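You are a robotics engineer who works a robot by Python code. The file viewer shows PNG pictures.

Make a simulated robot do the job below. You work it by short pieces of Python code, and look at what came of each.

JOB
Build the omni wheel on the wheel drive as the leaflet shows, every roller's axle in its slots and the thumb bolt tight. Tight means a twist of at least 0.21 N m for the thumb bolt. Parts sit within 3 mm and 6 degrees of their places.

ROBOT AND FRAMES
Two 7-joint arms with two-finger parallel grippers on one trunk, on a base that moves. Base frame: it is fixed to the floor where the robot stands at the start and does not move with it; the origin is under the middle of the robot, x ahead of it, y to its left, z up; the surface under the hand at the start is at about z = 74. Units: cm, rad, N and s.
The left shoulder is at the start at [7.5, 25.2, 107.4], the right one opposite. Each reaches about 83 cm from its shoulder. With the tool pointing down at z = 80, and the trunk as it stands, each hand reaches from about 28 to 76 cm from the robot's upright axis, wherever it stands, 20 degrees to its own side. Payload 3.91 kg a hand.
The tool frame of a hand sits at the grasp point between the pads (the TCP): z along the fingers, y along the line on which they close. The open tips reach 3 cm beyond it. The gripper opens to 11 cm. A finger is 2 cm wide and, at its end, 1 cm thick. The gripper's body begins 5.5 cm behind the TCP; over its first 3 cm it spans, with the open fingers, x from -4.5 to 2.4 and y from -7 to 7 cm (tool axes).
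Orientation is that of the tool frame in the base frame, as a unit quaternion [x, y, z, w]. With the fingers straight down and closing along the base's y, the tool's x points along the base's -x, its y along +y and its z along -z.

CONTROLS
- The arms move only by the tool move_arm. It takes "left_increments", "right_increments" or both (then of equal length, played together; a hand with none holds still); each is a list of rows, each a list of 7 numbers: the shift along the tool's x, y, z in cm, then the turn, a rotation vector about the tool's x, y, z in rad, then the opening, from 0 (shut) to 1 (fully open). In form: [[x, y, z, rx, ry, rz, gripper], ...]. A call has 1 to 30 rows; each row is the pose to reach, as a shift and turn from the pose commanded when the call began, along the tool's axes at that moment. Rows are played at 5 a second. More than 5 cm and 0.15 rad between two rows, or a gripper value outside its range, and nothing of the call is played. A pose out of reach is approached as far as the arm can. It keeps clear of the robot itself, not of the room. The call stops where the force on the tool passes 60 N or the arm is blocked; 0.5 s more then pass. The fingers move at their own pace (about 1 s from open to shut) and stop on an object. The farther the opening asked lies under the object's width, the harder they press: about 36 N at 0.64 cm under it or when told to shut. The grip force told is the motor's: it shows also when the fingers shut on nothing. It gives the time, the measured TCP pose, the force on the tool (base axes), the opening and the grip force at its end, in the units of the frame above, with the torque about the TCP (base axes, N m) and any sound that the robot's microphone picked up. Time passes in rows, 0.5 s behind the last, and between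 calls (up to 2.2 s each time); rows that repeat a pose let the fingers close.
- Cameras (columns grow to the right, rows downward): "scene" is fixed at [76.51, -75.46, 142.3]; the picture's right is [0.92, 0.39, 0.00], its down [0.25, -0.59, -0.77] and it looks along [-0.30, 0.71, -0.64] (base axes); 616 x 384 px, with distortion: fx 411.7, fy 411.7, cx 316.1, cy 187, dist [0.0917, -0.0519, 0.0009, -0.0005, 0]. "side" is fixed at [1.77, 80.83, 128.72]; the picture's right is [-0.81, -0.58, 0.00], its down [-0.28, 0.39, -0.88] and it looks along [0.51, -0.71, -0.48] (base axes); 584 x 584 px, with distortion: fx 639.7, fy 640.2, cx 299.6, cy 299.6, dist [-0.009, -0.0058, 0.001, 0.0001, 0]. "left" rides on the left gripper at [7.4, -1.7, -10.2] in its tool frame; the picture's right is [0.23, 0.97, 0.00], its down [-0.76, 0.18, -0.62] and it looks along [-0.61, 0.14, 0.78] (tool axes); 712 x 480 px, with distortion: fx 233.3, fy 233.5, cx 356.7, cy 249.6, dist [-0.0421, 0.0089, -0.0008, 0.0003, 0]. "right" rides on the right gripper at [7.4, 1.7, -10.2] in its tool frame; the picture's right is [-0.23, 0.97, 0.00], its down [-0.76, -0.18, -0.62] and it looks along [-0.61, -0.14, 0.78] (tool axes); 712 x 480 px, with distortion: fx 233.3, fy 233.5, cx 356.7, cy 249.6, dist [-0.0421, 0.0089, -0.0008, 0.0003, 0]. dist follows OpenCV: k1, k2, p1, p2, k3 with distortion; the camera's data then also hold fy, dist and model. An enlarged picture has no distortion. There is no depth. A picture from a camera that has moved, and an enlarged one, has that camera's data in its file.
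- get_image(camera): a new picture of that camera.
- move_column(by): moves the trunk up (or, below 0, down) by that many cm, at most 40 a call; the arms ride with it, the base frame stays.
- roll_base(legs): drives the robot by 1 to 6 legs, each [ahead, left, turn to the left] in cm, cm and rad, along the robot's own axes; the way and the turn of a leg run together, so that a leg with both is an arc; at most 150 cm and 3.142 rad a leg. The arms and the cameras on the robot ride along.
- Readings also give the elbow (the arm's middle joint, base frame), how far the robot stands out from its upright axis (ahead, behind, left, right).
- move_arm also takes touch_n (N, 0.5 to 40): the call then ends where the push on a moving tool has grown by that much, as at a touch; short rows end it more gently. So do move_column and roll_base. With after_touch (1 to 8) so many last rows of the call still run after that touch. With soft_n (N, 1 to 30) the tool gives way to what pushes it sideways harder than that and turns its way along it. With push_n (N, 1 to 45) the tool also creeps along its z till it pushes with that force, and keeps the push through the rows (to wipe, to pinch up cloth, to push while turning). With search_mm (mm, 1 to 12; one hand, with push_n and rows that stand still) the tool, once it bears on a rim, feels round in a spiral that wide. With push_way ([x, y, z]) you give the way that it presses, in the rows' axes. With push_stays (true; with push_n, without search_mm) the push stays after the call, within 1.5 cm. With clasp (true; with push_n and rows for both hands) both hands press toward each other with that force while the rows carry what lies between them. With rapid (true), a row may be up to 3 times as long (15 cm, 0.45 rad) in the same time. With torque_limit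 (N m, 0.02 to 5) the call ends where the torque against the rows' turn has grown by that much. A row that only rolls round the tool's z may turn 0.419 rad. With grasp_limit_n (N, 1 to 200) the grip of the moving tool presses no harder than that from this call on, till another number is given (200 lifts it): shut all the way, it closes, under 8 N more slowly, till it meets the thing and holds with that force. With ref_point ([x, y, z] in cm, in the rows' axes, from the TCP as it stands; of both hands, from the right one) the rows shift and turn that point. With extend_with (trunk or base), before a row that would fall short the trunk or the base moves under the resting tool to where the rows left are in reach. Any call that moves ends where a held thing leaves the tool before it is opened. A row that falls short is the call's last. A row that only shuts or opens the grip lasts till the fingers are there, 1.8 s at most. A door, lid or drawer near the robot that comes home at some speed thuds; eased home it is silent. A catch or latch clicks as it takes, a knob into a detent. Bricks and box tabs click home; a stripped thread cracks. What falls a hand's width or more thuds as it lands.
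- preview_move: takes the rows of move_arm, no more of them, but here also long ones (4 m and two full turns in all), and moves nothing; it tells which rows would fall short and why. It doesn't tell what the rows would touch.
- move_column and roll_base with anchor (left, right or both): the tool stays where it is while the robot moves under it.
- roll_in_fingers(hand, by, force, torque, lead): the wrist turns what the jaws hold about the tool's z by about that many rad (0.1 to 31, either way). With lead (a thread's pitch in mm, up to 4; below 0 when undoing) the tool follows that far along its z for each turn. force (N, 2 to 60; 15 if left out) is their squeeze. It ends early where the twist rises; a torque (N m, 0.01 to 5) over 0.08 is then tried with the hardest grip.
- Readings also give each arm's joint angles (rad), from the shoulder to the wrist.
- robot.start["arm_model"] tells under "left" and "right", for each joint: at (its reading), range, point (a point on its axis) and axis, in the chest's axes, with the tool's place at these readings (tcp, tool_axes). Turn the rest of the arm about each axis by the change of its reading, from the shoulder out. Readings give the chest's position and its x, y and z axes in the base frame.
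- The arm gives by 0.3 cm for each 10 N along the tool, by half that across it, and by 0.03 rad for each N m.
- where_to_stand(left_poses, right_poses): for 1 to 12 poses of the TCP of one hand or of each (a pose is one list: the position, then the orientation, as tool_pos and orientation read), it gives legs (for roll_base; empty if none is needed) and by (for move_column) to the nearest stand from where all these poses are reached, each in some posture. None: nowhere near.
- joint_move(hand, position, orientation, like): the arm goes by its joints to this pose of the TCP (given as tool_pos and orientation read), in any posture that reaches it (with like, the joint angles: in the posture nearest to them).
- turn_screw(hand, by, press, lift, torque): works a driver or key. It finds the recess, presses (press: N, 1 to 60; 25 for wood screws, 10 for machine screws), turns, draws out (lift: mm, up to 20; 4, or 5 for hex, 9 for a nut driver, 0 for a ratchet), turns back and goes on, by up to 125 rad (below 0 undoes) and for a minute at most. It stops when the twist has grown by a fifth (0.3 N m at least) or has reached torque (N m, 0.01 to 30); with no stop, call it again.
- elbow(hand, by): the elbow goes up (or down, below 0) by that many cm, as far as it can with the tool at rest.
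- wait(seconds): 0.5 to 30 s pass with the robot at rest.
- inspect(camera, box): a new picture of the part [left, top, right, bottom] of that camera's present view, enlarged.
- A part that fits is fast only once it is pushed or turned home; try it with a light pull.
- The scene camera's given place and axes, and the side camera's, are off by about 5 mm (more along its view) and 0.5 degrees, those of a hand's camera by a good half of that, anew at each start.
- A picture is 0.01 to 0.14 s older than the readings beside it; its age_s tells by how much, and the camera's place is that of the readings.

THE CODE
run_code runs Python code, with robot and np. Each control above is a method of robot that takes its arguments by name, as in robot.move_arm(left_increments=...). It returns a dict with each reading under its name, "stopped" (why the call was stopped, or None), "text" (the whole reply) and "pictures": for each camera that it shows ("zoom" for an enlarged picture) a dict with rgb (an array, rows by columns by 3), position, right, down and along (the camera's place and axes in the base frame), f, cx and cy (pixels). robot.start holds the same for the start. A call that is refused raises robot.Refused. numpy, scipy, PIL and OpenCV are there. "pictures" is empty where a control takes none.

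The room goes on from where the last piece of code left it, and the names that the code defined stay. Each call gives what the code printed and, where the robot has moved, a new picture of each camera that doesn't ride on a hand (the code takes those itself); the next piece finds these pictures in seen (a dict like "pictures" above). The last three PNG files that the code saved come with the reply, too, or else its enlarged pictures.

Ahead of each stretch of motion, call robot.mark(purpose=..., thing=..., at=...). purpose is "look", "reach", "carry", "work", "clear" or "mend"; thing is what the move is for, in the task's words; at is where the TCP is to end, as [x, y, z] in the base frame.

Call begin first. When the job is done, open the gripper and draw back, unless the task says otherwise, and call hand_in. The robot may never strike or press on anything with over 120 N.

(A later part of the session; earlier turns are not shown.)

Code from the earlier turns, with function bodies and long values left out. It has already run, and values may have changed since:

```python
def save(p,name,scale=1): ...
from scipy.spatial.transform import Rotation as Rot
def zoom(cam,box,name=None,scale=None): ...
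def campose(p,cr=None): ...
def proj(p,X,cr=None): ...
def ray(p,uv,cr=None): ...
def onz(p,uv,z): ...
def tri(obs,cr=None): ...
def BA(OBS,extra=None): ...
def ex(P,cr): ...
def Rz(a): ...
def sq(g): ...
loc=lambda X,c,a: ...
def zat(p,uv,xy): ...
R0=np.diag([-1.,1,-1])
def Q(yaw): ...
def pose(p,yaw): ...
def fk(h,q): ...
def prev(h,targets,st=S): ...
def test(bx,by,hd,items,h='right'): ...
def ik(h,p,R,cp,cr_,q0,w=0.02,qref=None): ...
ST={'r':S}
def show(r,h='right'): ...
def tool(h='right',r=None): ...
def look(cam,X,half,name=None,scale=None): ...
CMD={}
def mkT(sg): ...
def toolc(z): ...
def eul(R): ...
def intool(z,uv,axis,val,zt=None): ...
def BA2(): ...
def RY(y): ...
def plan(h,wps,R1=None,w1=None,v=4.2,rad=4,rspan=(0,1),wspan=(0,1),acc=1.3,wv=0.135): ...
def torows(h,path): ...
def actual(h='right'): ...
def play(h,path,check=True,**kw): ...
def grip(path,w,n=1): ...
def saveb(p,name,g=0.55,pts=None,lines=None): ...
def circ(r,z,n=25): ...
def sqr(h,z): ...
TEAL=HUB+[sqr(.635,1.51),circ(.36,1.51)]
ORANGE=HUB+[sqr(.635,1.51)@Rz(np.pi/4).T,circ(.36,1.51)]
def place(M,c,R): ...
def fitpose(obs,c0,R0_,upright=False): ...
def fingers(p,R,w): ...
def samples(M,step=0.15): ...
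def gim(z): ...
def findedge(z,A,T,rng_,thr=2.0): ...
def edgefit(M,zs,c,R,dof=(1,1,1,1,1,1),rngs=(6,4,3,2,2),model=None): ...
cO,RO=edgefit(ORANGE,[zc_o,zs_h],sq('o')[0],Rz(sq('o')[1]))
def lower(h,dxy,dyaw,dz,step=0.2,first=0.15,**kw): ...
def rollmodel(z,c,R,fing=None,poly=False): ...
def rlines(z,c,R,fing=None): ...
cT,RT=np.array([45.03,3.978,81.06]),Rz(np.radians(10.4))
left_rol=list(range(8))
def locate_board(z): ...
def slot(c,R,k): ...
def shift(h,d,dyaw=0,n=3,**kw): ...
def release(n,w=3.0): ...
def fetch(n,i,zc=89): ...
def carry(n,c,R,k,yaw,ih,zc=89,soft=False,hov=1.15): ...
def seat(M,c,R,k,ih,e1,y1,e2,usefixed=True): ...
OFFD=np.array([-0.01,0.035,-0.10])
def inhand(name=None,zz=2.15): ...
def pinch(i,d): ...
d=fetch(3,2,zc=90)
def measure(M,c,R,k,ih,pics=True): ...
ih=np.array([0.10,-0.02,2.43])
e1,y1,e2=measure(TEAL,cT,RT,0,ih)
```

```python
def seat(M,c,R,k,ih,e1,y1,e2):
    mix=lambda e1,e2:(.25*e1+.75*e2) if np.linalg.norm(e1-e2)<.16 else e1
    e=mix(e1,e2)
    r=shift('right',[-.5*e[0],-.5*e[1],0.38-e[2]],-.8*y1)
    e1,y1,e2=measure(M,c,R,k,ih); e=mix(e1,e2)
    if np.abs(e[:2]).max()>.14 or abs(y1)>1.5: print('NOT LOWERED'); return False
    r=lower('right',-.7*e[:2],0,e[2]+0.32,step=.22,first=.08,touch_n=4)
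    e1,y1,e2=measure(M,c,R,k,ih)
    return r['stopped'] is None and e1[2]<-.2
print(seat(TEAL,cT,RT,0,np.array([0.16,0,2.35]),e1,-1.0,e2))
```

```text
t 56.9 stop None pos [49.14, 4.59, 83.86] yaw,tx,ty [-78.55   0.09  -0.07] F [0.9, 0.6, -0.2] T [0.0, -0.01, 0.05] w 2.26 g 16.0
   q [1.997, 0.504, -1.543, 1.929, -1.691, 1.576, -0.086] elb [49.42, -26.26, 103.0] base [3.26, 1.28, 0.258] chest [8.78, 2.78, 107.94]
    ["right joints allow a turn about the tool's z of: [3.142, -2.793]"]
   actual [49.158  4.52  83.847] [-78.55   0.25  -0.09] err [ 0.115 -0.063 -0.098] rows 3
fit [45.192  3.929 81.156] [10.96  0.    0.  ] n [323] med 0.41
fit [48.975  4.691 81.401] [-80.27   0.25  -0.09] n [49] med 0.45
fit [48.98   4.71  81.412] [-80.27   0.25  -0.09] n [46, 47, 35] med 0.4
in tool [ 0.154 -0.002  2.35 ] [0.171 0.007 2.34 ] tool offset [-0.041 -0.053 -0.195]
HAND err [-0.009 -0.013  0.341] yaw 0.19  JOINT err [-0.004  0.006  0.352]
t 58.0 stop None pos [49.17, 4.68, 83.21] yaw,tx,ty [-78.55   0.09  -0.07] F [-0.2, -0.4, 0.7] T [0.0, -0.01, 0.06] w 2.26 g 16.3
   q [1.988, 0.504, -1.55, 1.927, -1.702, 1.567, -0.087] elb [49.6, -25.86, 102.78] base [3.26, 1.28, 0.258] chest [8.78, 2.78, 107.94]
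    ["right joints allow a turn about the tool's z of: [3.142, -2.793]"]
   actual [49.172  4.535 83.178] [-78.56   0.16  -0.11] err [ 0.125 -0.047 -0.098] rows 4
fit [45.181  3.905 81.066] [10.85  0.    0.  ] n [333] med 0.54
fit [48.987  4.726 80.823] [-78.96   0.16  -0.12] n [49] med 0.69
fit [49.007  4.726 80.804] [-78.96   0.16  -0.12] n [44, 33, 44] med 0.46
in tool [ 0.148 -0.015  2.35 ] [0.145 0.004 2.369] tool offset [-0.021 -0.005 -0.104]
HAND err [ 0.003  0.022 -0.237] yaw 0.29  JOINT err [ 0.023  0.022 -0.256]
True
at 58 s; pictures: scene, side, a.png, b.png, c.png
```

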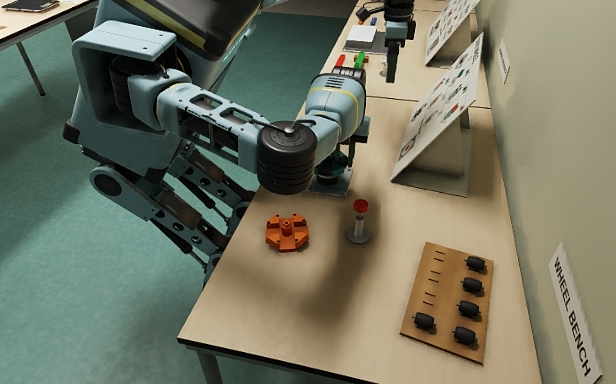

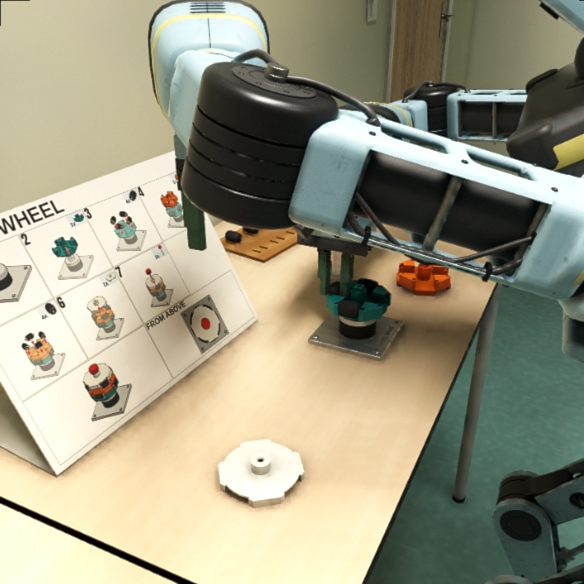

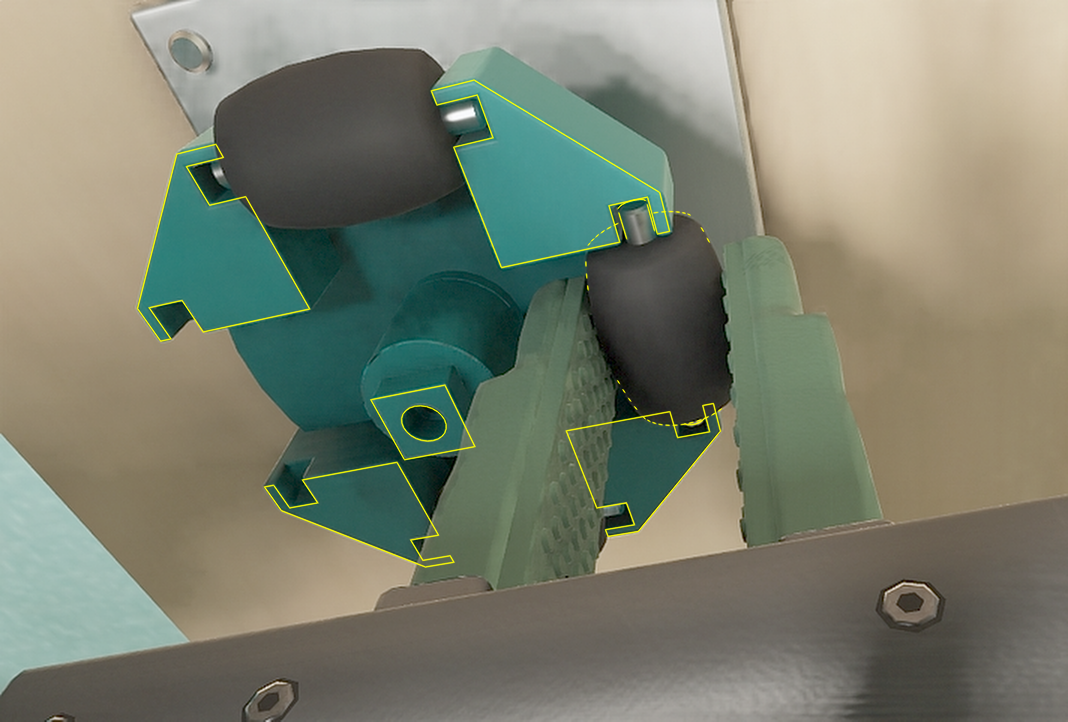

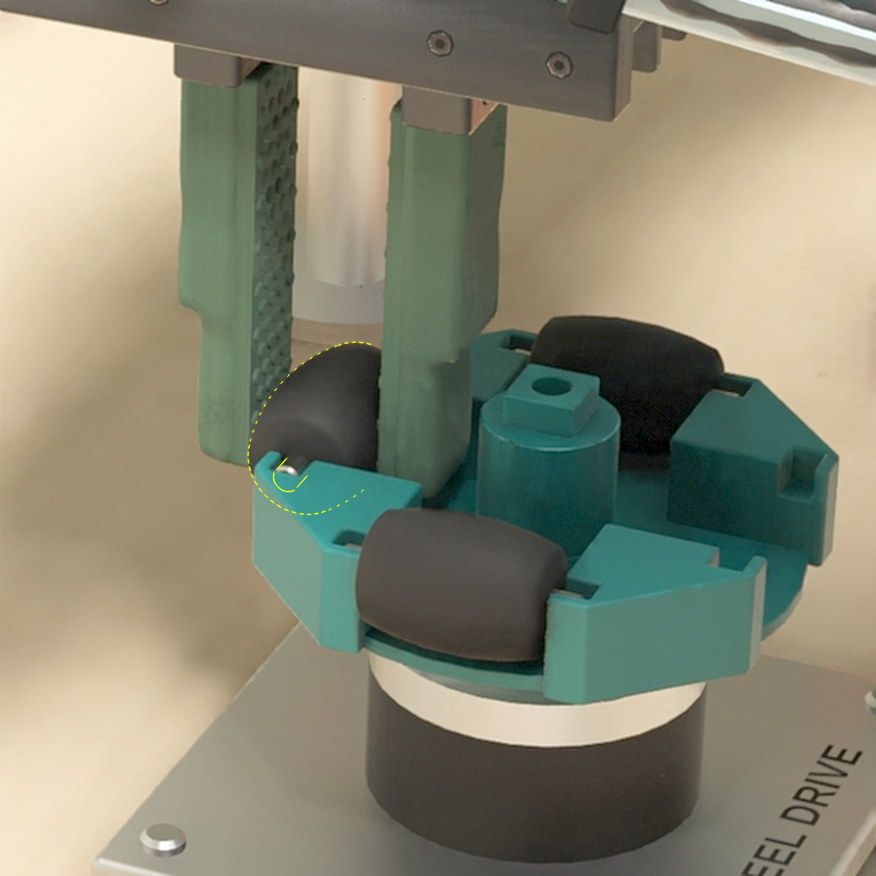

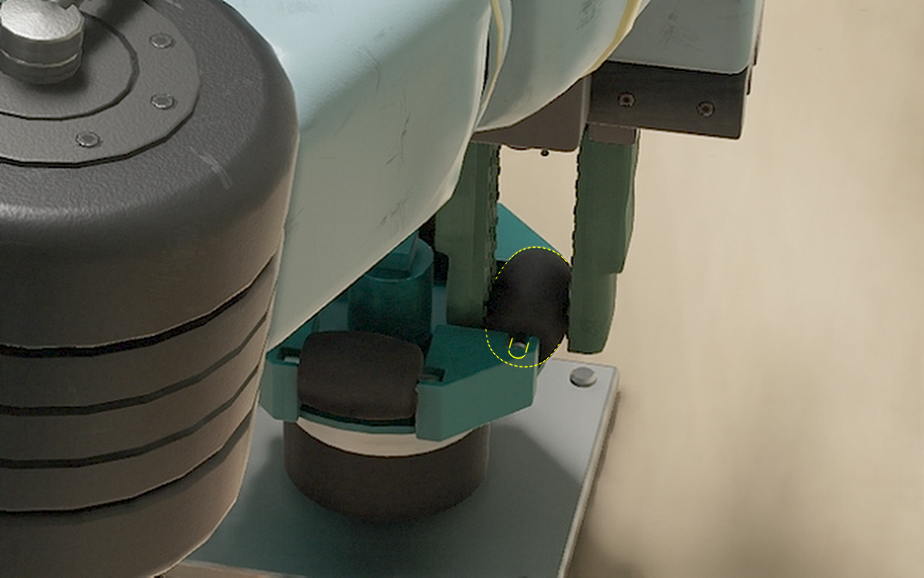

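```python
OFFD=np.array([-0.025,0.0,-0.12])
release(3); d=fetch(4,3,zc=90); ih=pinch(3,d); ih=ih+[-.02,0,.04]
r=carry(4,cT,RT,180,-78.7,ih,zc=90,soft=ST['r']['right_gripper_width']>2.38)
e1,y1,e2=measure(TEAL,cT,RT,180,ih)
```

```text
t 58.6 stop None pos [49.17, 4.69, 83.21] yaw,tx,ty [-78.55   0.09  -0.07] F [0.3, 0.0, -0.1] T [0.02, 0.0, 0.02] w 2.99 g 0.0
   q [1.988, 0.504, -1.55, 1.925, -1.703, 1.567, -0.087] elb [49.6, -25.86, 102.78] base [3.26, 1.28, 0.258] chest [8.77, 2.78, 107.94]
    ["right joints allow a turn about the tool's z of: [3.142, -2.793]"]
   actual [49.173  4.547 83.177] [-78.56   0.17  -0.12] err [ 0.127 -0.035 -0.1  ] rows 1
t 63.0 stop None pos [77.32, -28.62, 78.17] yaw,tx,ty [ 0.8  -0.    0.11] F [-0.2, 0.3, -0.4] T [-0.02, 0.03, -0.02] w 4.17 g 0.0
   q [1.915, 0.74, -1.466, 0.754, -1.649, 1.433, -2.883] elb [47.16, -33.62, 101.88] base [3.26, 1.28, 0.258] chest [8.67, 2.74, 107.94]
    ["right joints allow a turn about the tool's z of: [5.76, 0.0]"]
   actual [ 77.352 -28.661  78.203] [ 0.9  -0.04  0.14] err [ 0.187 -0.073 -0.157] rows 20
fit [ 77.064 -11.219  75.963] [0. 0. 0.] n [177] med 0.71
tool minus roller [ 0.075 -0.015  2.229]
t 64.2 stop None pos [77.33, -28.61, 78.19] yaw,tx,ty [ 0.8  -0.    0.11] F [0.3, 0.6, -0.6] T [0.02, -0.01, 0.0] w 2.28 g 17.8
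   q [1.915, 0.742, -1.466, 0.756, -1.649, 1.433, -2.883] elb [47.16, -33.62, 101.88] base [3.26, 1.28, 0.258] chest [8.68, 2.75, 107.94]
    ["right joints allow a turn about the tool's z of: [5.76, 0.0]"]
   actual [ 77.346 -28.651  78.227] [ 0.9  -0.04  0.11] err [ 0.182 -0.063 -0.133] rows 1
fit [ 77.206 -28.644  75.978] [ 0.25 -0.04  0.11] n [56] med 0.47
in tool [0.136 0.01  2.249]
t 68.7 stop None pos [41.06, 3.2, 84.5] yaw,tx,ty [-78.64   0.16   0.02] F [-0.9, -0.9, -0.4] T [-0.02, 0.02, 0.01] w 2.28 g 17.2
   q [2.0, 0.515, -1.553, 2.199, -1.686, 1.597, 0.175] elb [49.61, -26.27, 103.37] base [3.26, 1.28, 0.258] chest [8.69, 2.74, 107.89]
    ["right joints allow a turn about the tool's z of: [2.793, -3.142]"]
   actual [41.158  3.114 84.61 ] [-78.7    0.16   0.03] err [ 0.044 -0.022 -0.009] rows 20
fit [45.131  4.006 81.112] [10.59  0.    0.  ] n [275] med 0.37
fit [41.037  3.197 82.269] [-79.08   0.16   0.03] n [61] med 0.72
fit [41.03   3.175 82.271] [-79.08   0.16   0.03] n [53, 52, 36] med 0.56
in tool [0.093 0.003 2.289] [ 0.073 -0.009  2.287] tool offset [-0.06  -0.037 -0.061]
HAND err [-0.039 -0.055  1.209] yaw 0.41  JOINT err [-0.046 -0.077  1.211]
at 69 s; pictures: scene, side, a.png, b.png, c.png
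```

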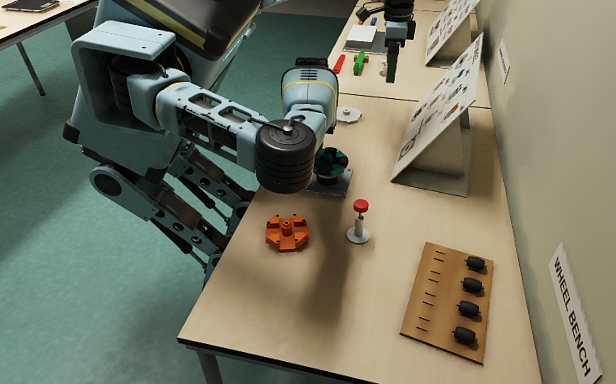

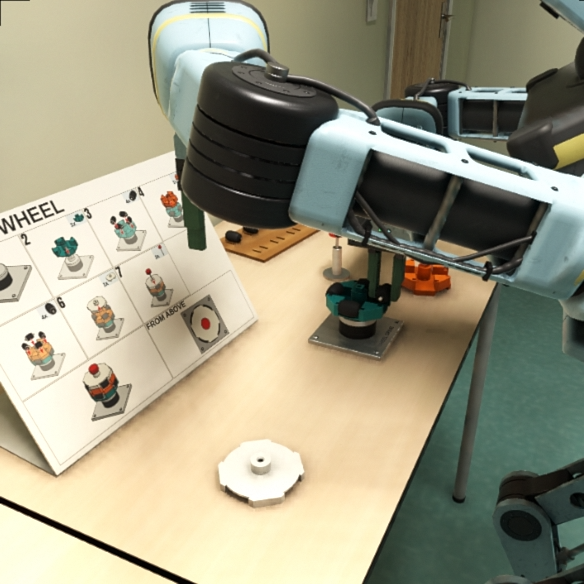

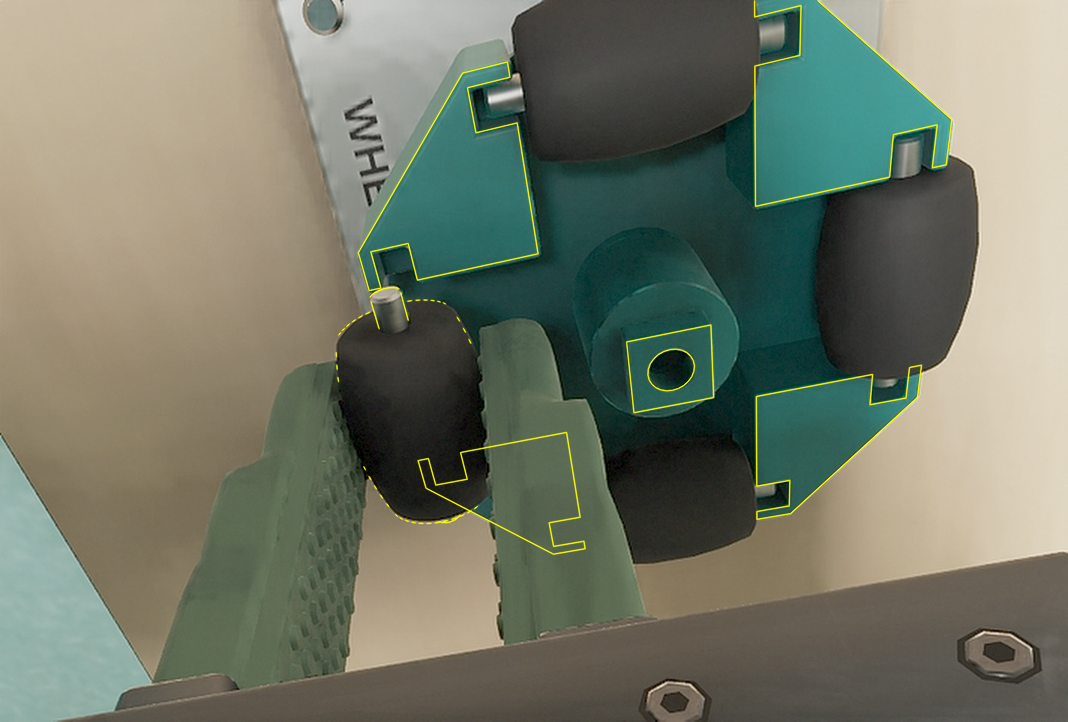

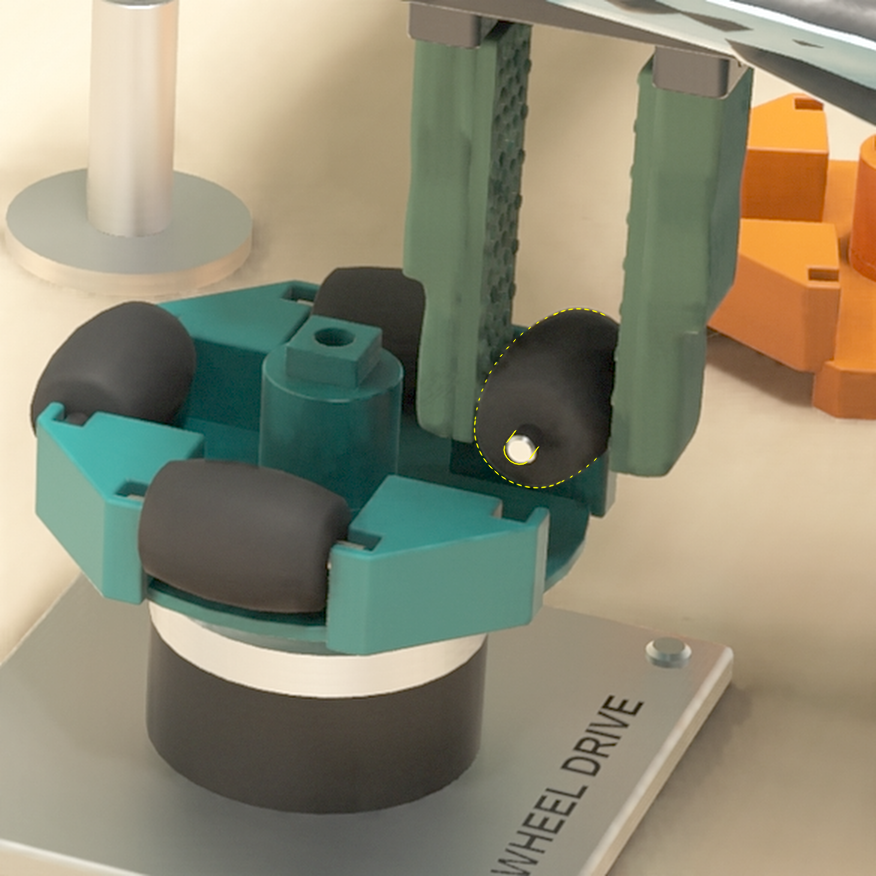

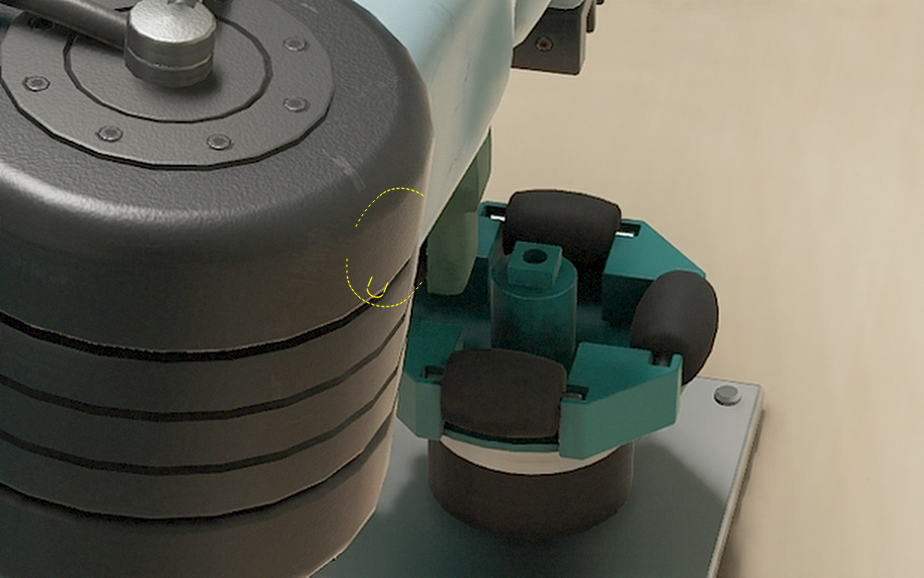

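```python
print(seat(TEAL,cT,RT,180,np.array([0.085,0,2.29]),e1,y1,e2))
```

```text
t 69.8 stop None pos [41.17, 3.39, 83.68] yaw,tx,ty [-79.13   0.07   0.09] F [-0.3, 0.2, 0.0] T [-0.01, -0.04, -0.01] w 2.28 g 17.7
   q [1.997, 0.511, -1.583, 2.19, -1.707, 1.573, 0.182] elb [49.44, -26.65, 102.97] base [3.26, 1.28, 0.258] chest [8.68, 2.75, 107.96]
    ["right joints allow a turn about the tool's z of: [2.793, -3.142]"]
   actual [41.182  3.144 83.851] [-79.08   0.14   0.01] err [ 0.046 -0.028  0.062] rows 3
fit [45.116  3.92  81.215] [10.27  0.    0.  ] n [268] med 0.38
fit [41.084  3.291 81.407] [-79.27   0.14   0.  ] n [55] med 0.68
fit [41.077  3.272 81.383] [-79.27   0.14   0.  ] n [52, 49, 43] med 0.57
in tool [0.093 0.004 2.29 ] [ 0.076 -0.007  2.314] tool offset [-0.037  0.021 -0.092]
HAND err [0.008 0.039 0.347] yaw 0.35  JOINT err [0.001 0.02  0.323]
t 70.9 stop None pos [41.16, 3.29, 83.06] yaw,tx,ty [-79.13   0.07   0.09] F [0.5, 0.1, 0.0] T [0.01, -0.01, -0.02] w 2.28 g 17.8
   q [1.986, 0.511, -1.593, 2.187, -1.723, 1.567, 0.18] elb [49.45, -26.34, 102.62] base [3.26, 1.28, 0.258] chest [8.68, 2.75, 107.96]
    ["right joints allow a turn about the tool's z of: [2.793, -3.142]"]
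   actual [41.189  3.106 83.227] [-79.25   0.1   -0.1 ] err [ 0.055 -0.048  0.087] rows 4
fit [45.107  3.874 81.233] [10.21  0.    0.  ] n [285] med 0.35
fit [41.109  3.257 80.764] [-77.96   0.1   -0.1 ] n [52] med 0.55
fit [41.099  3.24  80.734] [-77.96   0.1   -0.1 ] n [49, 32, 39] med 0.54
in tool [0.057 0.002 2.29 ] [ 0.042 -0.012  2.319] tool offset [-0.02   0.043 -0.086]
HAND err [ 0.033  0.005 -0.296] yaw 0.25  JOINT err [ 0.023 -0.012 -0.326]
True
at 71 s; pictures: scene, side, a.png, b.png, c.png
```

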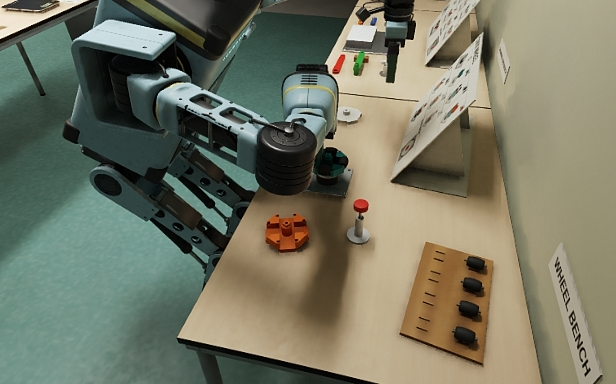

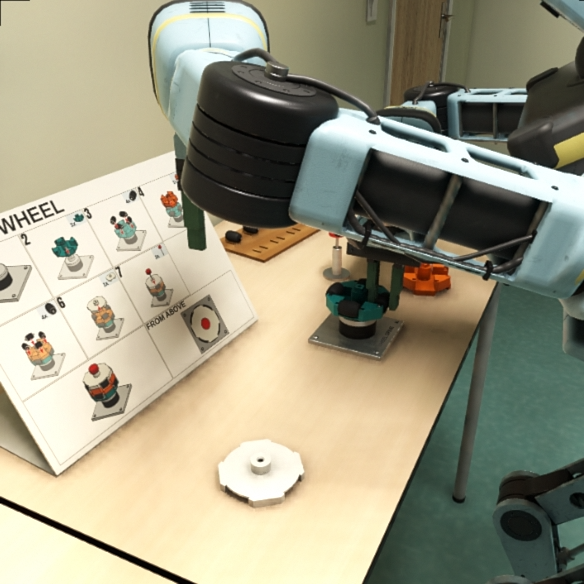

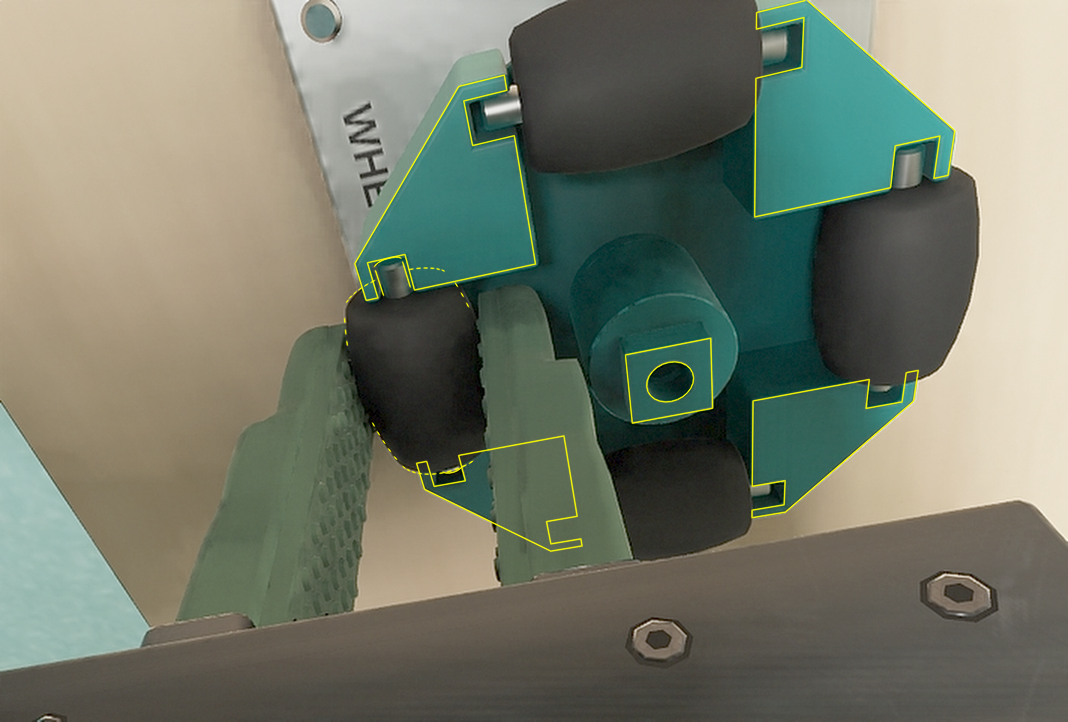

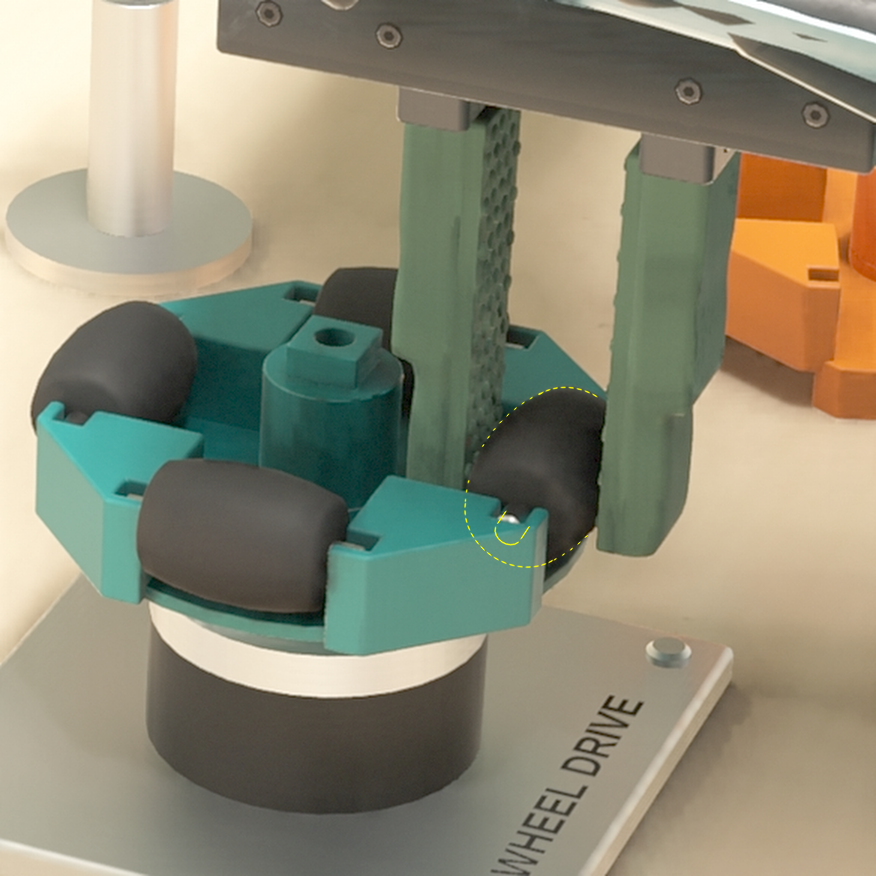

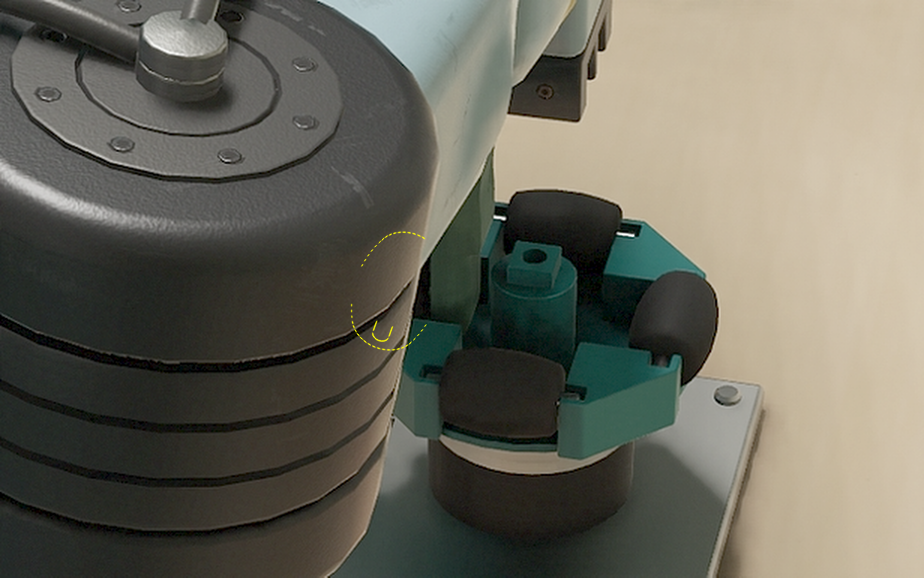

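```python
release(4)
t=np.array([44.19,-18.33,78.09]); robot.mark(purpose='reach',thing='orange hub',at=[float(v) for v in t]); t=t-OFFD; p0=CMD['right'][0]
pa=plan('right',[[p0[0],p0[1],89.5],[t[0],t[1],86],t+[0,0,2.3]],RY(-16.0),11,rad=[3,3.5],rspan=(.15,.8),wspan=(.2,.55),v=3.5,acc=.9)
r=play('right',pa)
def hub_in_hand(M,c,R,name='a.png',h='right',half=7,off=None):
    zr=look(h,c,half,scale=1.5); p,Rt=toolc(zr)
    ch_,Rh_=edgefit(M,[zr],c+(p-CMD[h][0]-(OFFD if off is None else off)),R,dof=(1,1,1,0,0,1),rngs=(10,7,5,3,2))
    G=R@Rh_.T; zr['position']=G@(np.array(zr['position'])-ch_)+c; zr['_R']=G@zr['_R']; p,Rt=toolc(zr)
    saveb(zr,name,lines=place(M,c,R)); print('tool',p,eul(Rt),'offset',p-CMD[h][0]); return p,Rt
p,Rt=hub_in_hand(ORANGE,cO,Rz(np.radians(28.67)))
h_c=look('scene',[45,4,80.5],7); h_s=look('side',[45,4,80.5],7,scale=1.5)
edgefit(TEAL,[h_s],cT,RT,dof=(1,1,0,0,0,1)); saveb(h_s,'b.png',lines=place(TEAL,cT,RT))
```

```text
t 71.5 stop None pos [41.15, 3.29, 83.06] yaw,tx,ty [-79.13   0.07   0.09] F [0.4, 0.1, 0.2] T [-0.03, 0.01, -0.01] w 3.01 g 0.0
   q [1.986, 0.511, -1.593, 2.187, -1.723, 1.567, 0.18] elb [49.45, -26.34, 102.62] base [3.26, 1.28, 0.258] chest [8.68, 2.75, 107.96]
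    ["right joints allow a turn about the tool's z of: [2.793, -3.142]"]
   actual [41.189  3.107 83.226] [-79.24   0.1   -0.1 ] err [ 0.055 -0.048  0.086] rows 1
t 75.1 stop None pos [44.38, -18.24, 80.48] yaw,tx,ty [-15.98   0.21  -0.15] F [0.5, -0.6, 0.4] T [0.01, -0.02, -0.01] w 11.01 g 0.0
   q [1.888, 1.278, -1.606, 2.41, -1.813, 1.445, -1.452] elb [36.83, -47.97, 104.1] base [3.26, 1.27, 0.258] chest [8.68, 2.74, 107.96]
    ["right joints allow a turn about the tool's z of: [4.363, -1.571]"]
   actual [ 44.373 -18.442  80.617] [-16.     0.23  -0.19] err [ 0.158 -0.112  0.107] rows 16
fit [ 44.372 -18.396  76.872] [28.73  0.    0.  ] n [349] med 0.46
tool [ 44.184 -18.376  80.434] [-16.062   0.227  -0.189] offset [-0.031 -0.046 -0.076]
fit [45.023  4.007 81.06 ] [9.85 0.   0.  ] n [287] med 0.57
at 75 s; pictures: scene, side, a.png, b.png
```

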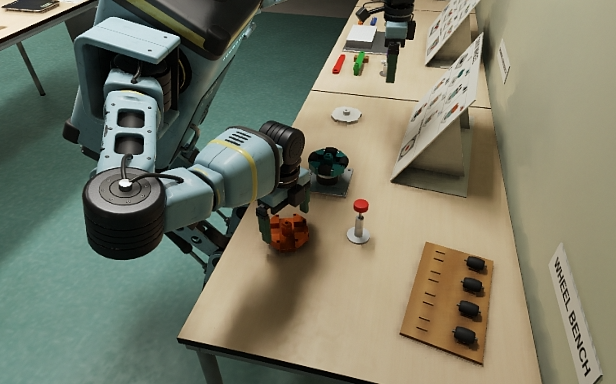

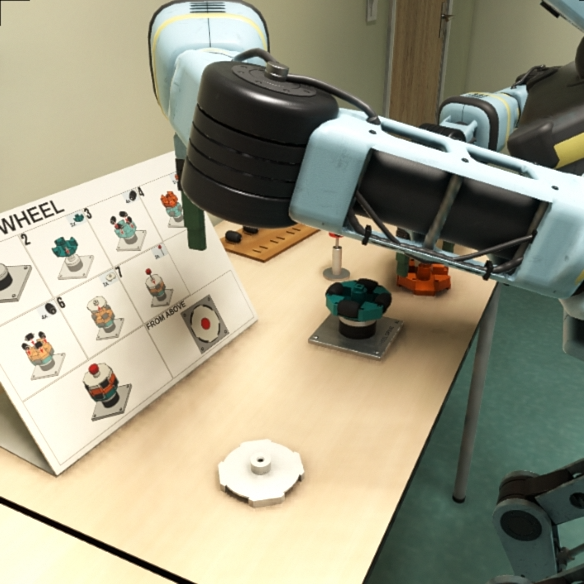

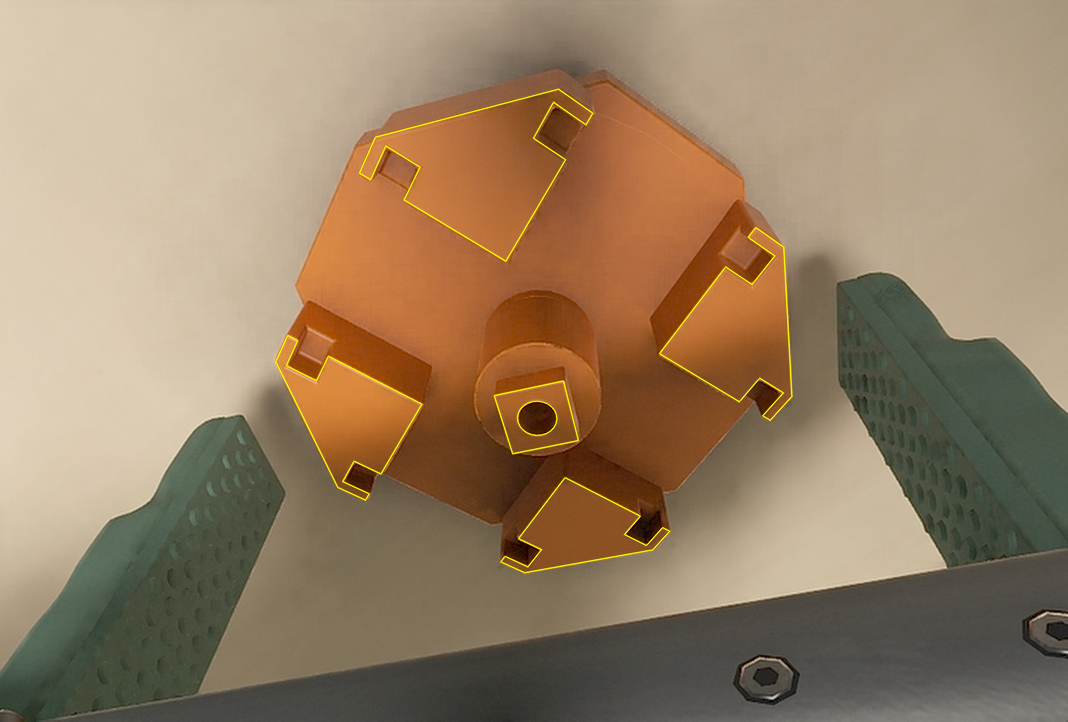

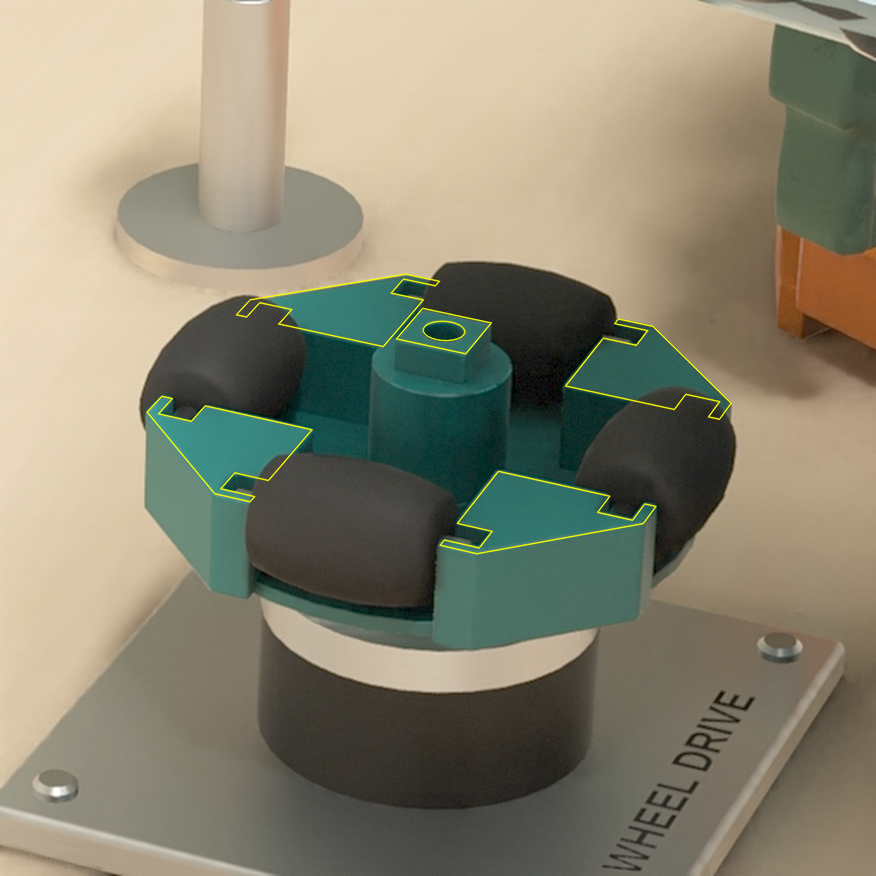

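```python
cT,RT=edgefit(TEAL,[h_s,h_c],cT,RT,dof=(1,1,1,0,0,1))
yT=Rot.from_matrix(RT).as_euler('zxy',degrees=True)[0]
pa=plan('right',[t+[0,0.02,0]],v=1.2,acc=.6)
r=play('right',grip(grip(pa,11),0.),grasp_limit_n=30); assert 9.4<r['right_gripper_width']<9.9
p,Rt=hub_in_hand(ORANGE,cO,Rz(np.radians(28.67)))
ihO=Rt.T@(cO-p); dy=28.67-eul(Rt)[0]; print(ihO,dy)
R1=RY(yT+45-dy+.15); tgt=cT+[0,0,2.69+1.1]-R1@ihO-OFFD; p0=CMD['right'][0]
robot.mark(purpose='carry',thing='orange hub',at=[float(cT[0]),float(cT[1]),85.15])
pa=plan('right',[[p0[0]+.3,p0[1],88.6],[tgt[0],tgt[1],88.8],tgt],R1,rad=[6,1.6],rspan=(.15,.85),v=3.0,acc=.8)
r=play('right',pa); assert r['stopped'] is None
o_c=look('scene',[45,4,82.5],7,scale=1.5); o_s=look('side',[45,4,82.5],7,scale=1.5)
c,R=edgefit(ORANGE,[o_c,o_s],cT+[0,0,3.79],RT@Rz(np.pi/4))
saveb(o_c,'b.png',lines=place(ORANGE,c,R)); saveb(o_s,'c.png',lines=place(ORANGE,c,R)); print(c-cT)
```

```text
fit [45.046  3.987 81.044] [10.11  0.    0.  ] n [297, 345] med 0.47
t 76.9 stop None pos [44.32, -18.19, 78.2] yaw,tx,ty [-15.98   0.1   -0.13] F [-0.3, 0.2, -0.4] T [-0.04, 0.02, -0.01] w 9.74 g 28.4
   q [1.836, 1.264, -1.632, 2.388, -1.881, 1.403, -1.449] elb [36.72, -47.79, 103.27] base [3.26, 1.28, 0.258] chest [8.67, 2.75, 107.96]
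    ["right joints allow a turn about the tool's z of: [4.363, -1.571]"]
   actual [ 44.285 -18.443  78.22 ] [-16.     0.16  -0.09] err [ 0.07  -0.133  0.01 ] rows 6
fit [ 44.282 -18.427  76.747] [28.8  0.   0. ] n [343] med 0.49
tool [ 44.185 -18.347  78.162] [-16.128   0.163  -0.087] offset [-0.03  -0.037 -0.048]
[0.008 0.011 1.473] 44.79781478767296
t 80.3 stop None pos [45.23, 4.28, 86.5] yaw,tx,ty [10.1  -0.12  0.1 ] F [0.0, 0.5, -1.6] T [0.03, -0.02, -0.01] w 9.74 g 28.2
   q [2.046, 0.51, -1.531, 2.065, -1.63, 1.606, -1.504] elb [49.87, -26.36, 104.75] base [3.26, 1.28, 0.258] chest [8.69, 2.75, 107.91]
    ["right joints allow a turn about the tool's z of: [4.538, -1.396]"]
   actual [45.215  4.092 86.523] [10.36 -0.09  0.13] err [0.134 0.114 0.096] rows 15
fit [45.071  4.107 84.914] [55.39 -0.41  0.2 ] n [279, 301] med 0.5
[0.025 0.12  3.87 ]
at 80 s; pictures: scene, side, a.png, b.png, c.png
```

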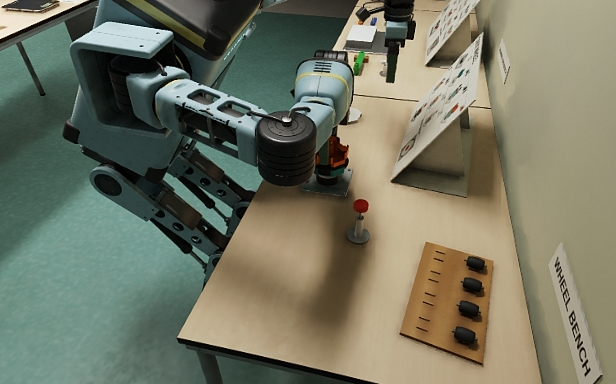

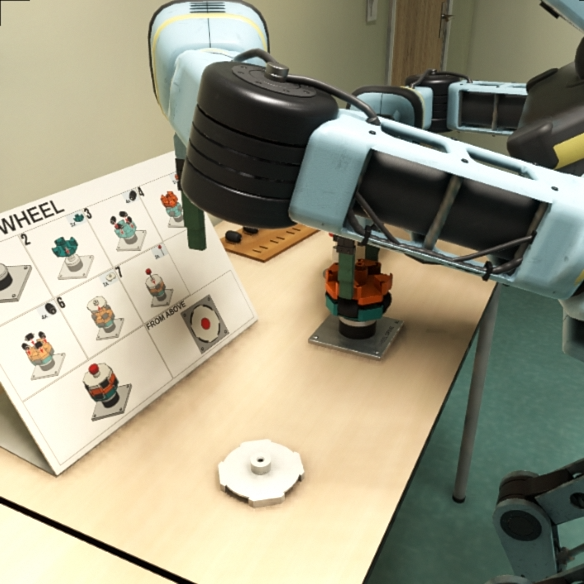

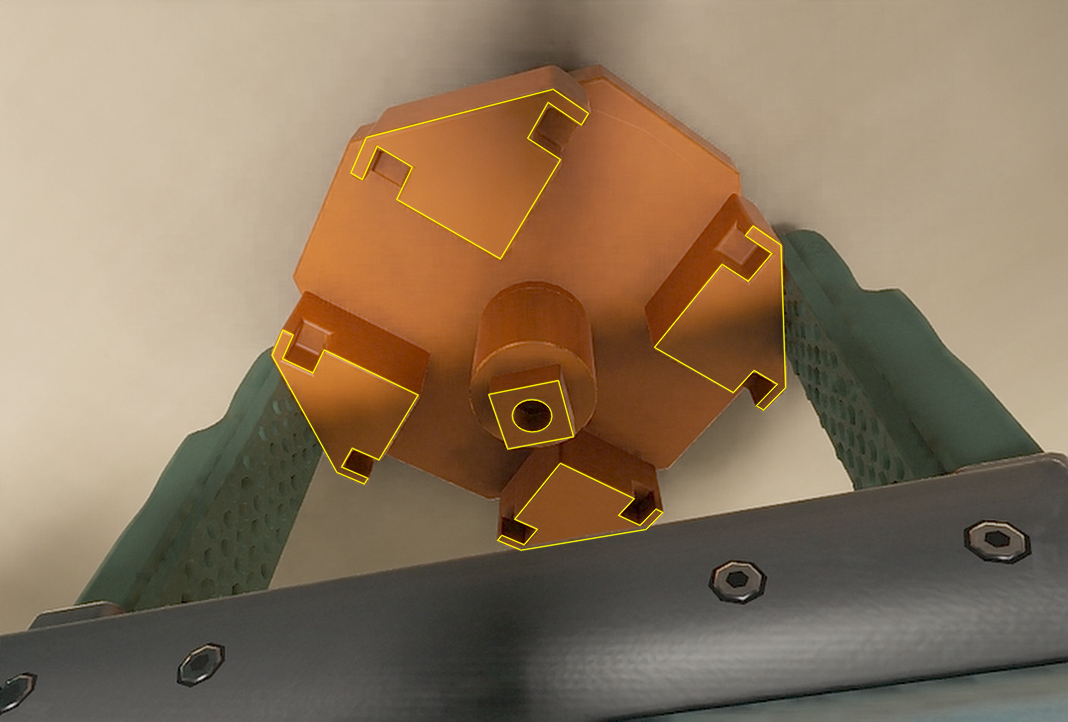

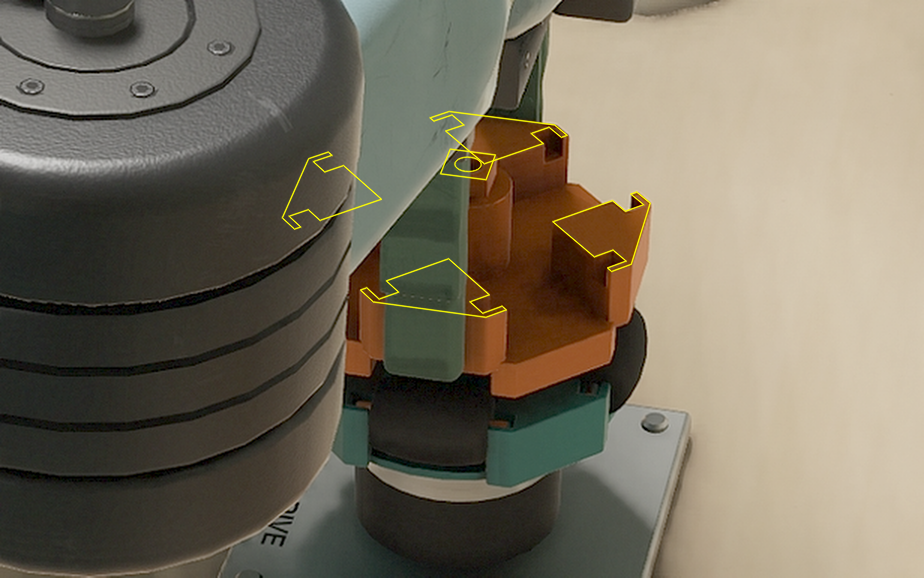

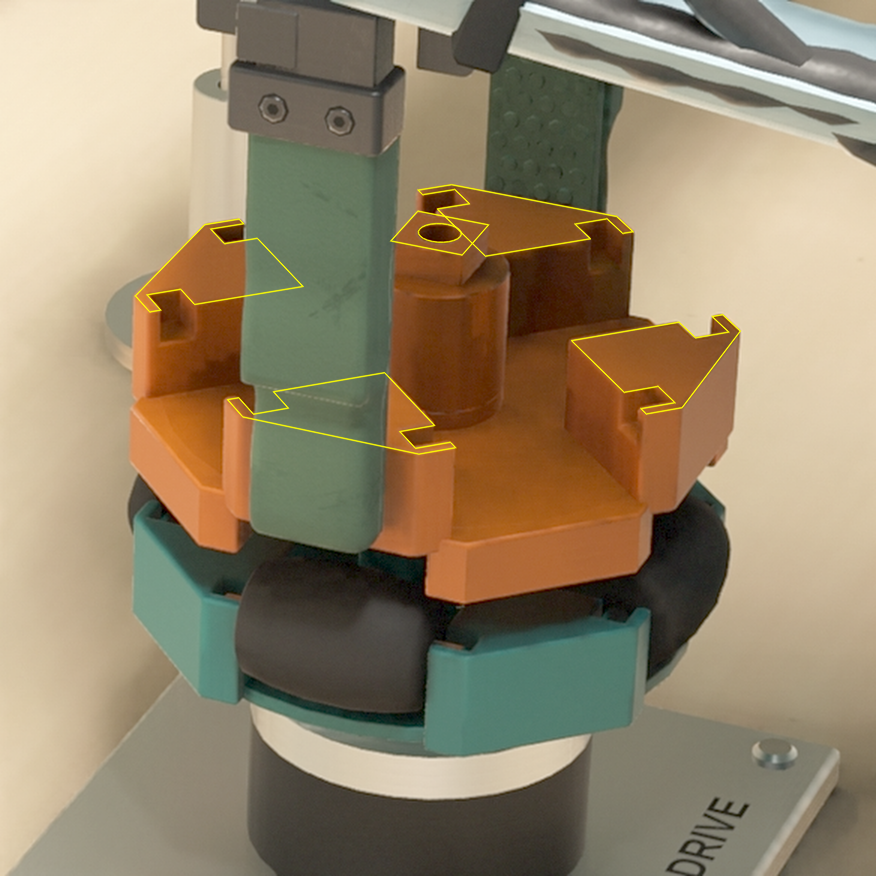

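```python
def fixedfit(M,c0,R0_,dof=(1,1,1,1,1,1),zc_=82.5):
    o_c=look('scene',[45,4,zc_],7,scale=1.5); o_s=look('side',[45,4,zc_],7,scale=1.5)
    c,R=edgefit(M,[o_c,o_s],c0,R0_,dof=dof)
    saveb(o_c,'b.png',lines=place(M,c,R)); saveb(o_s,'c.png',lines=place(M,c,R)); return c,R
r=shift('right',[-.02,-.05,-.5],-.1,n=2)
c,R=fixedfit(ORANGE,c+[0,-.1,-.5],R); e=c-cT; print(e)
if np.abs(e[:2]).max()<.1:
    r=lower('right',-.7*e[:2],0,e[2]-2.69+.15,step=.2,first=.08,touch_n=9)
    c,R=fixedfit(ORANGE,cT+[0,0,r['right_tool_pos'][2]-1.5-cT[2]],R); print(c-cT)
```

```text
t 81.1 stop None pos [45.1, 4.08, 85.82] yaw,tx,ty [10.1  -0.13  0.22] F [-0.9, 0.3, -1.3] T [-0.02, -0.03, 0.0] w 9.74 g 29.0
   q [2.035, 0.513, -1.538, 2.068, -1.644, 1.599, -1.504] elb [49.81, -26.59, 104.34] base [3.26, 1.28, 0.258] chest [8.69, 2.75, 107.91]
    ["right joints allow a turn about the tool's z of: [4.538, -1.396]"]
   actual [45.154  3.975 85.838] [10.3  -0.09  0.25] err [ 0.093  0.047 -0.089] rows 2
fit [45.014  3.983 84.34 ] [55.42 -0.43  0.17] n [282, 301] med 0.48
[-0.032 -0.004  3.296]
t 82.3 stop None pos [45.19, 4.13, 85.42] yaw,tx,ty [10.1  0.   0. ] F [-0.4, -0.8, 5.6] T [0.03, -0.03, 0.0] w 9.74 g 28.7
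   q [2.026, 0.513, -1.545, 2.068, -1.656, 1.593, -1.506] elb [49.56, -26.72, 103.91] base [3.26, 1.27, 0.258] chest [8.66, 2.74, 107.92]
    ["right joints allow a turn about the tool's z of: [4.538, -1.396]"]
   actual [45.15   3.993 85.454] [10.33 -0.06  0.05] err [0.067 0.063 0.283] rows 5
fit [45.04   3.975 83.876] [55.33 -0.34  0.15] n [279, 297] med 0.49
[-0.006 -0.012  2.832]
at 82 s; pictures: scene, side, b.png, c.png
```

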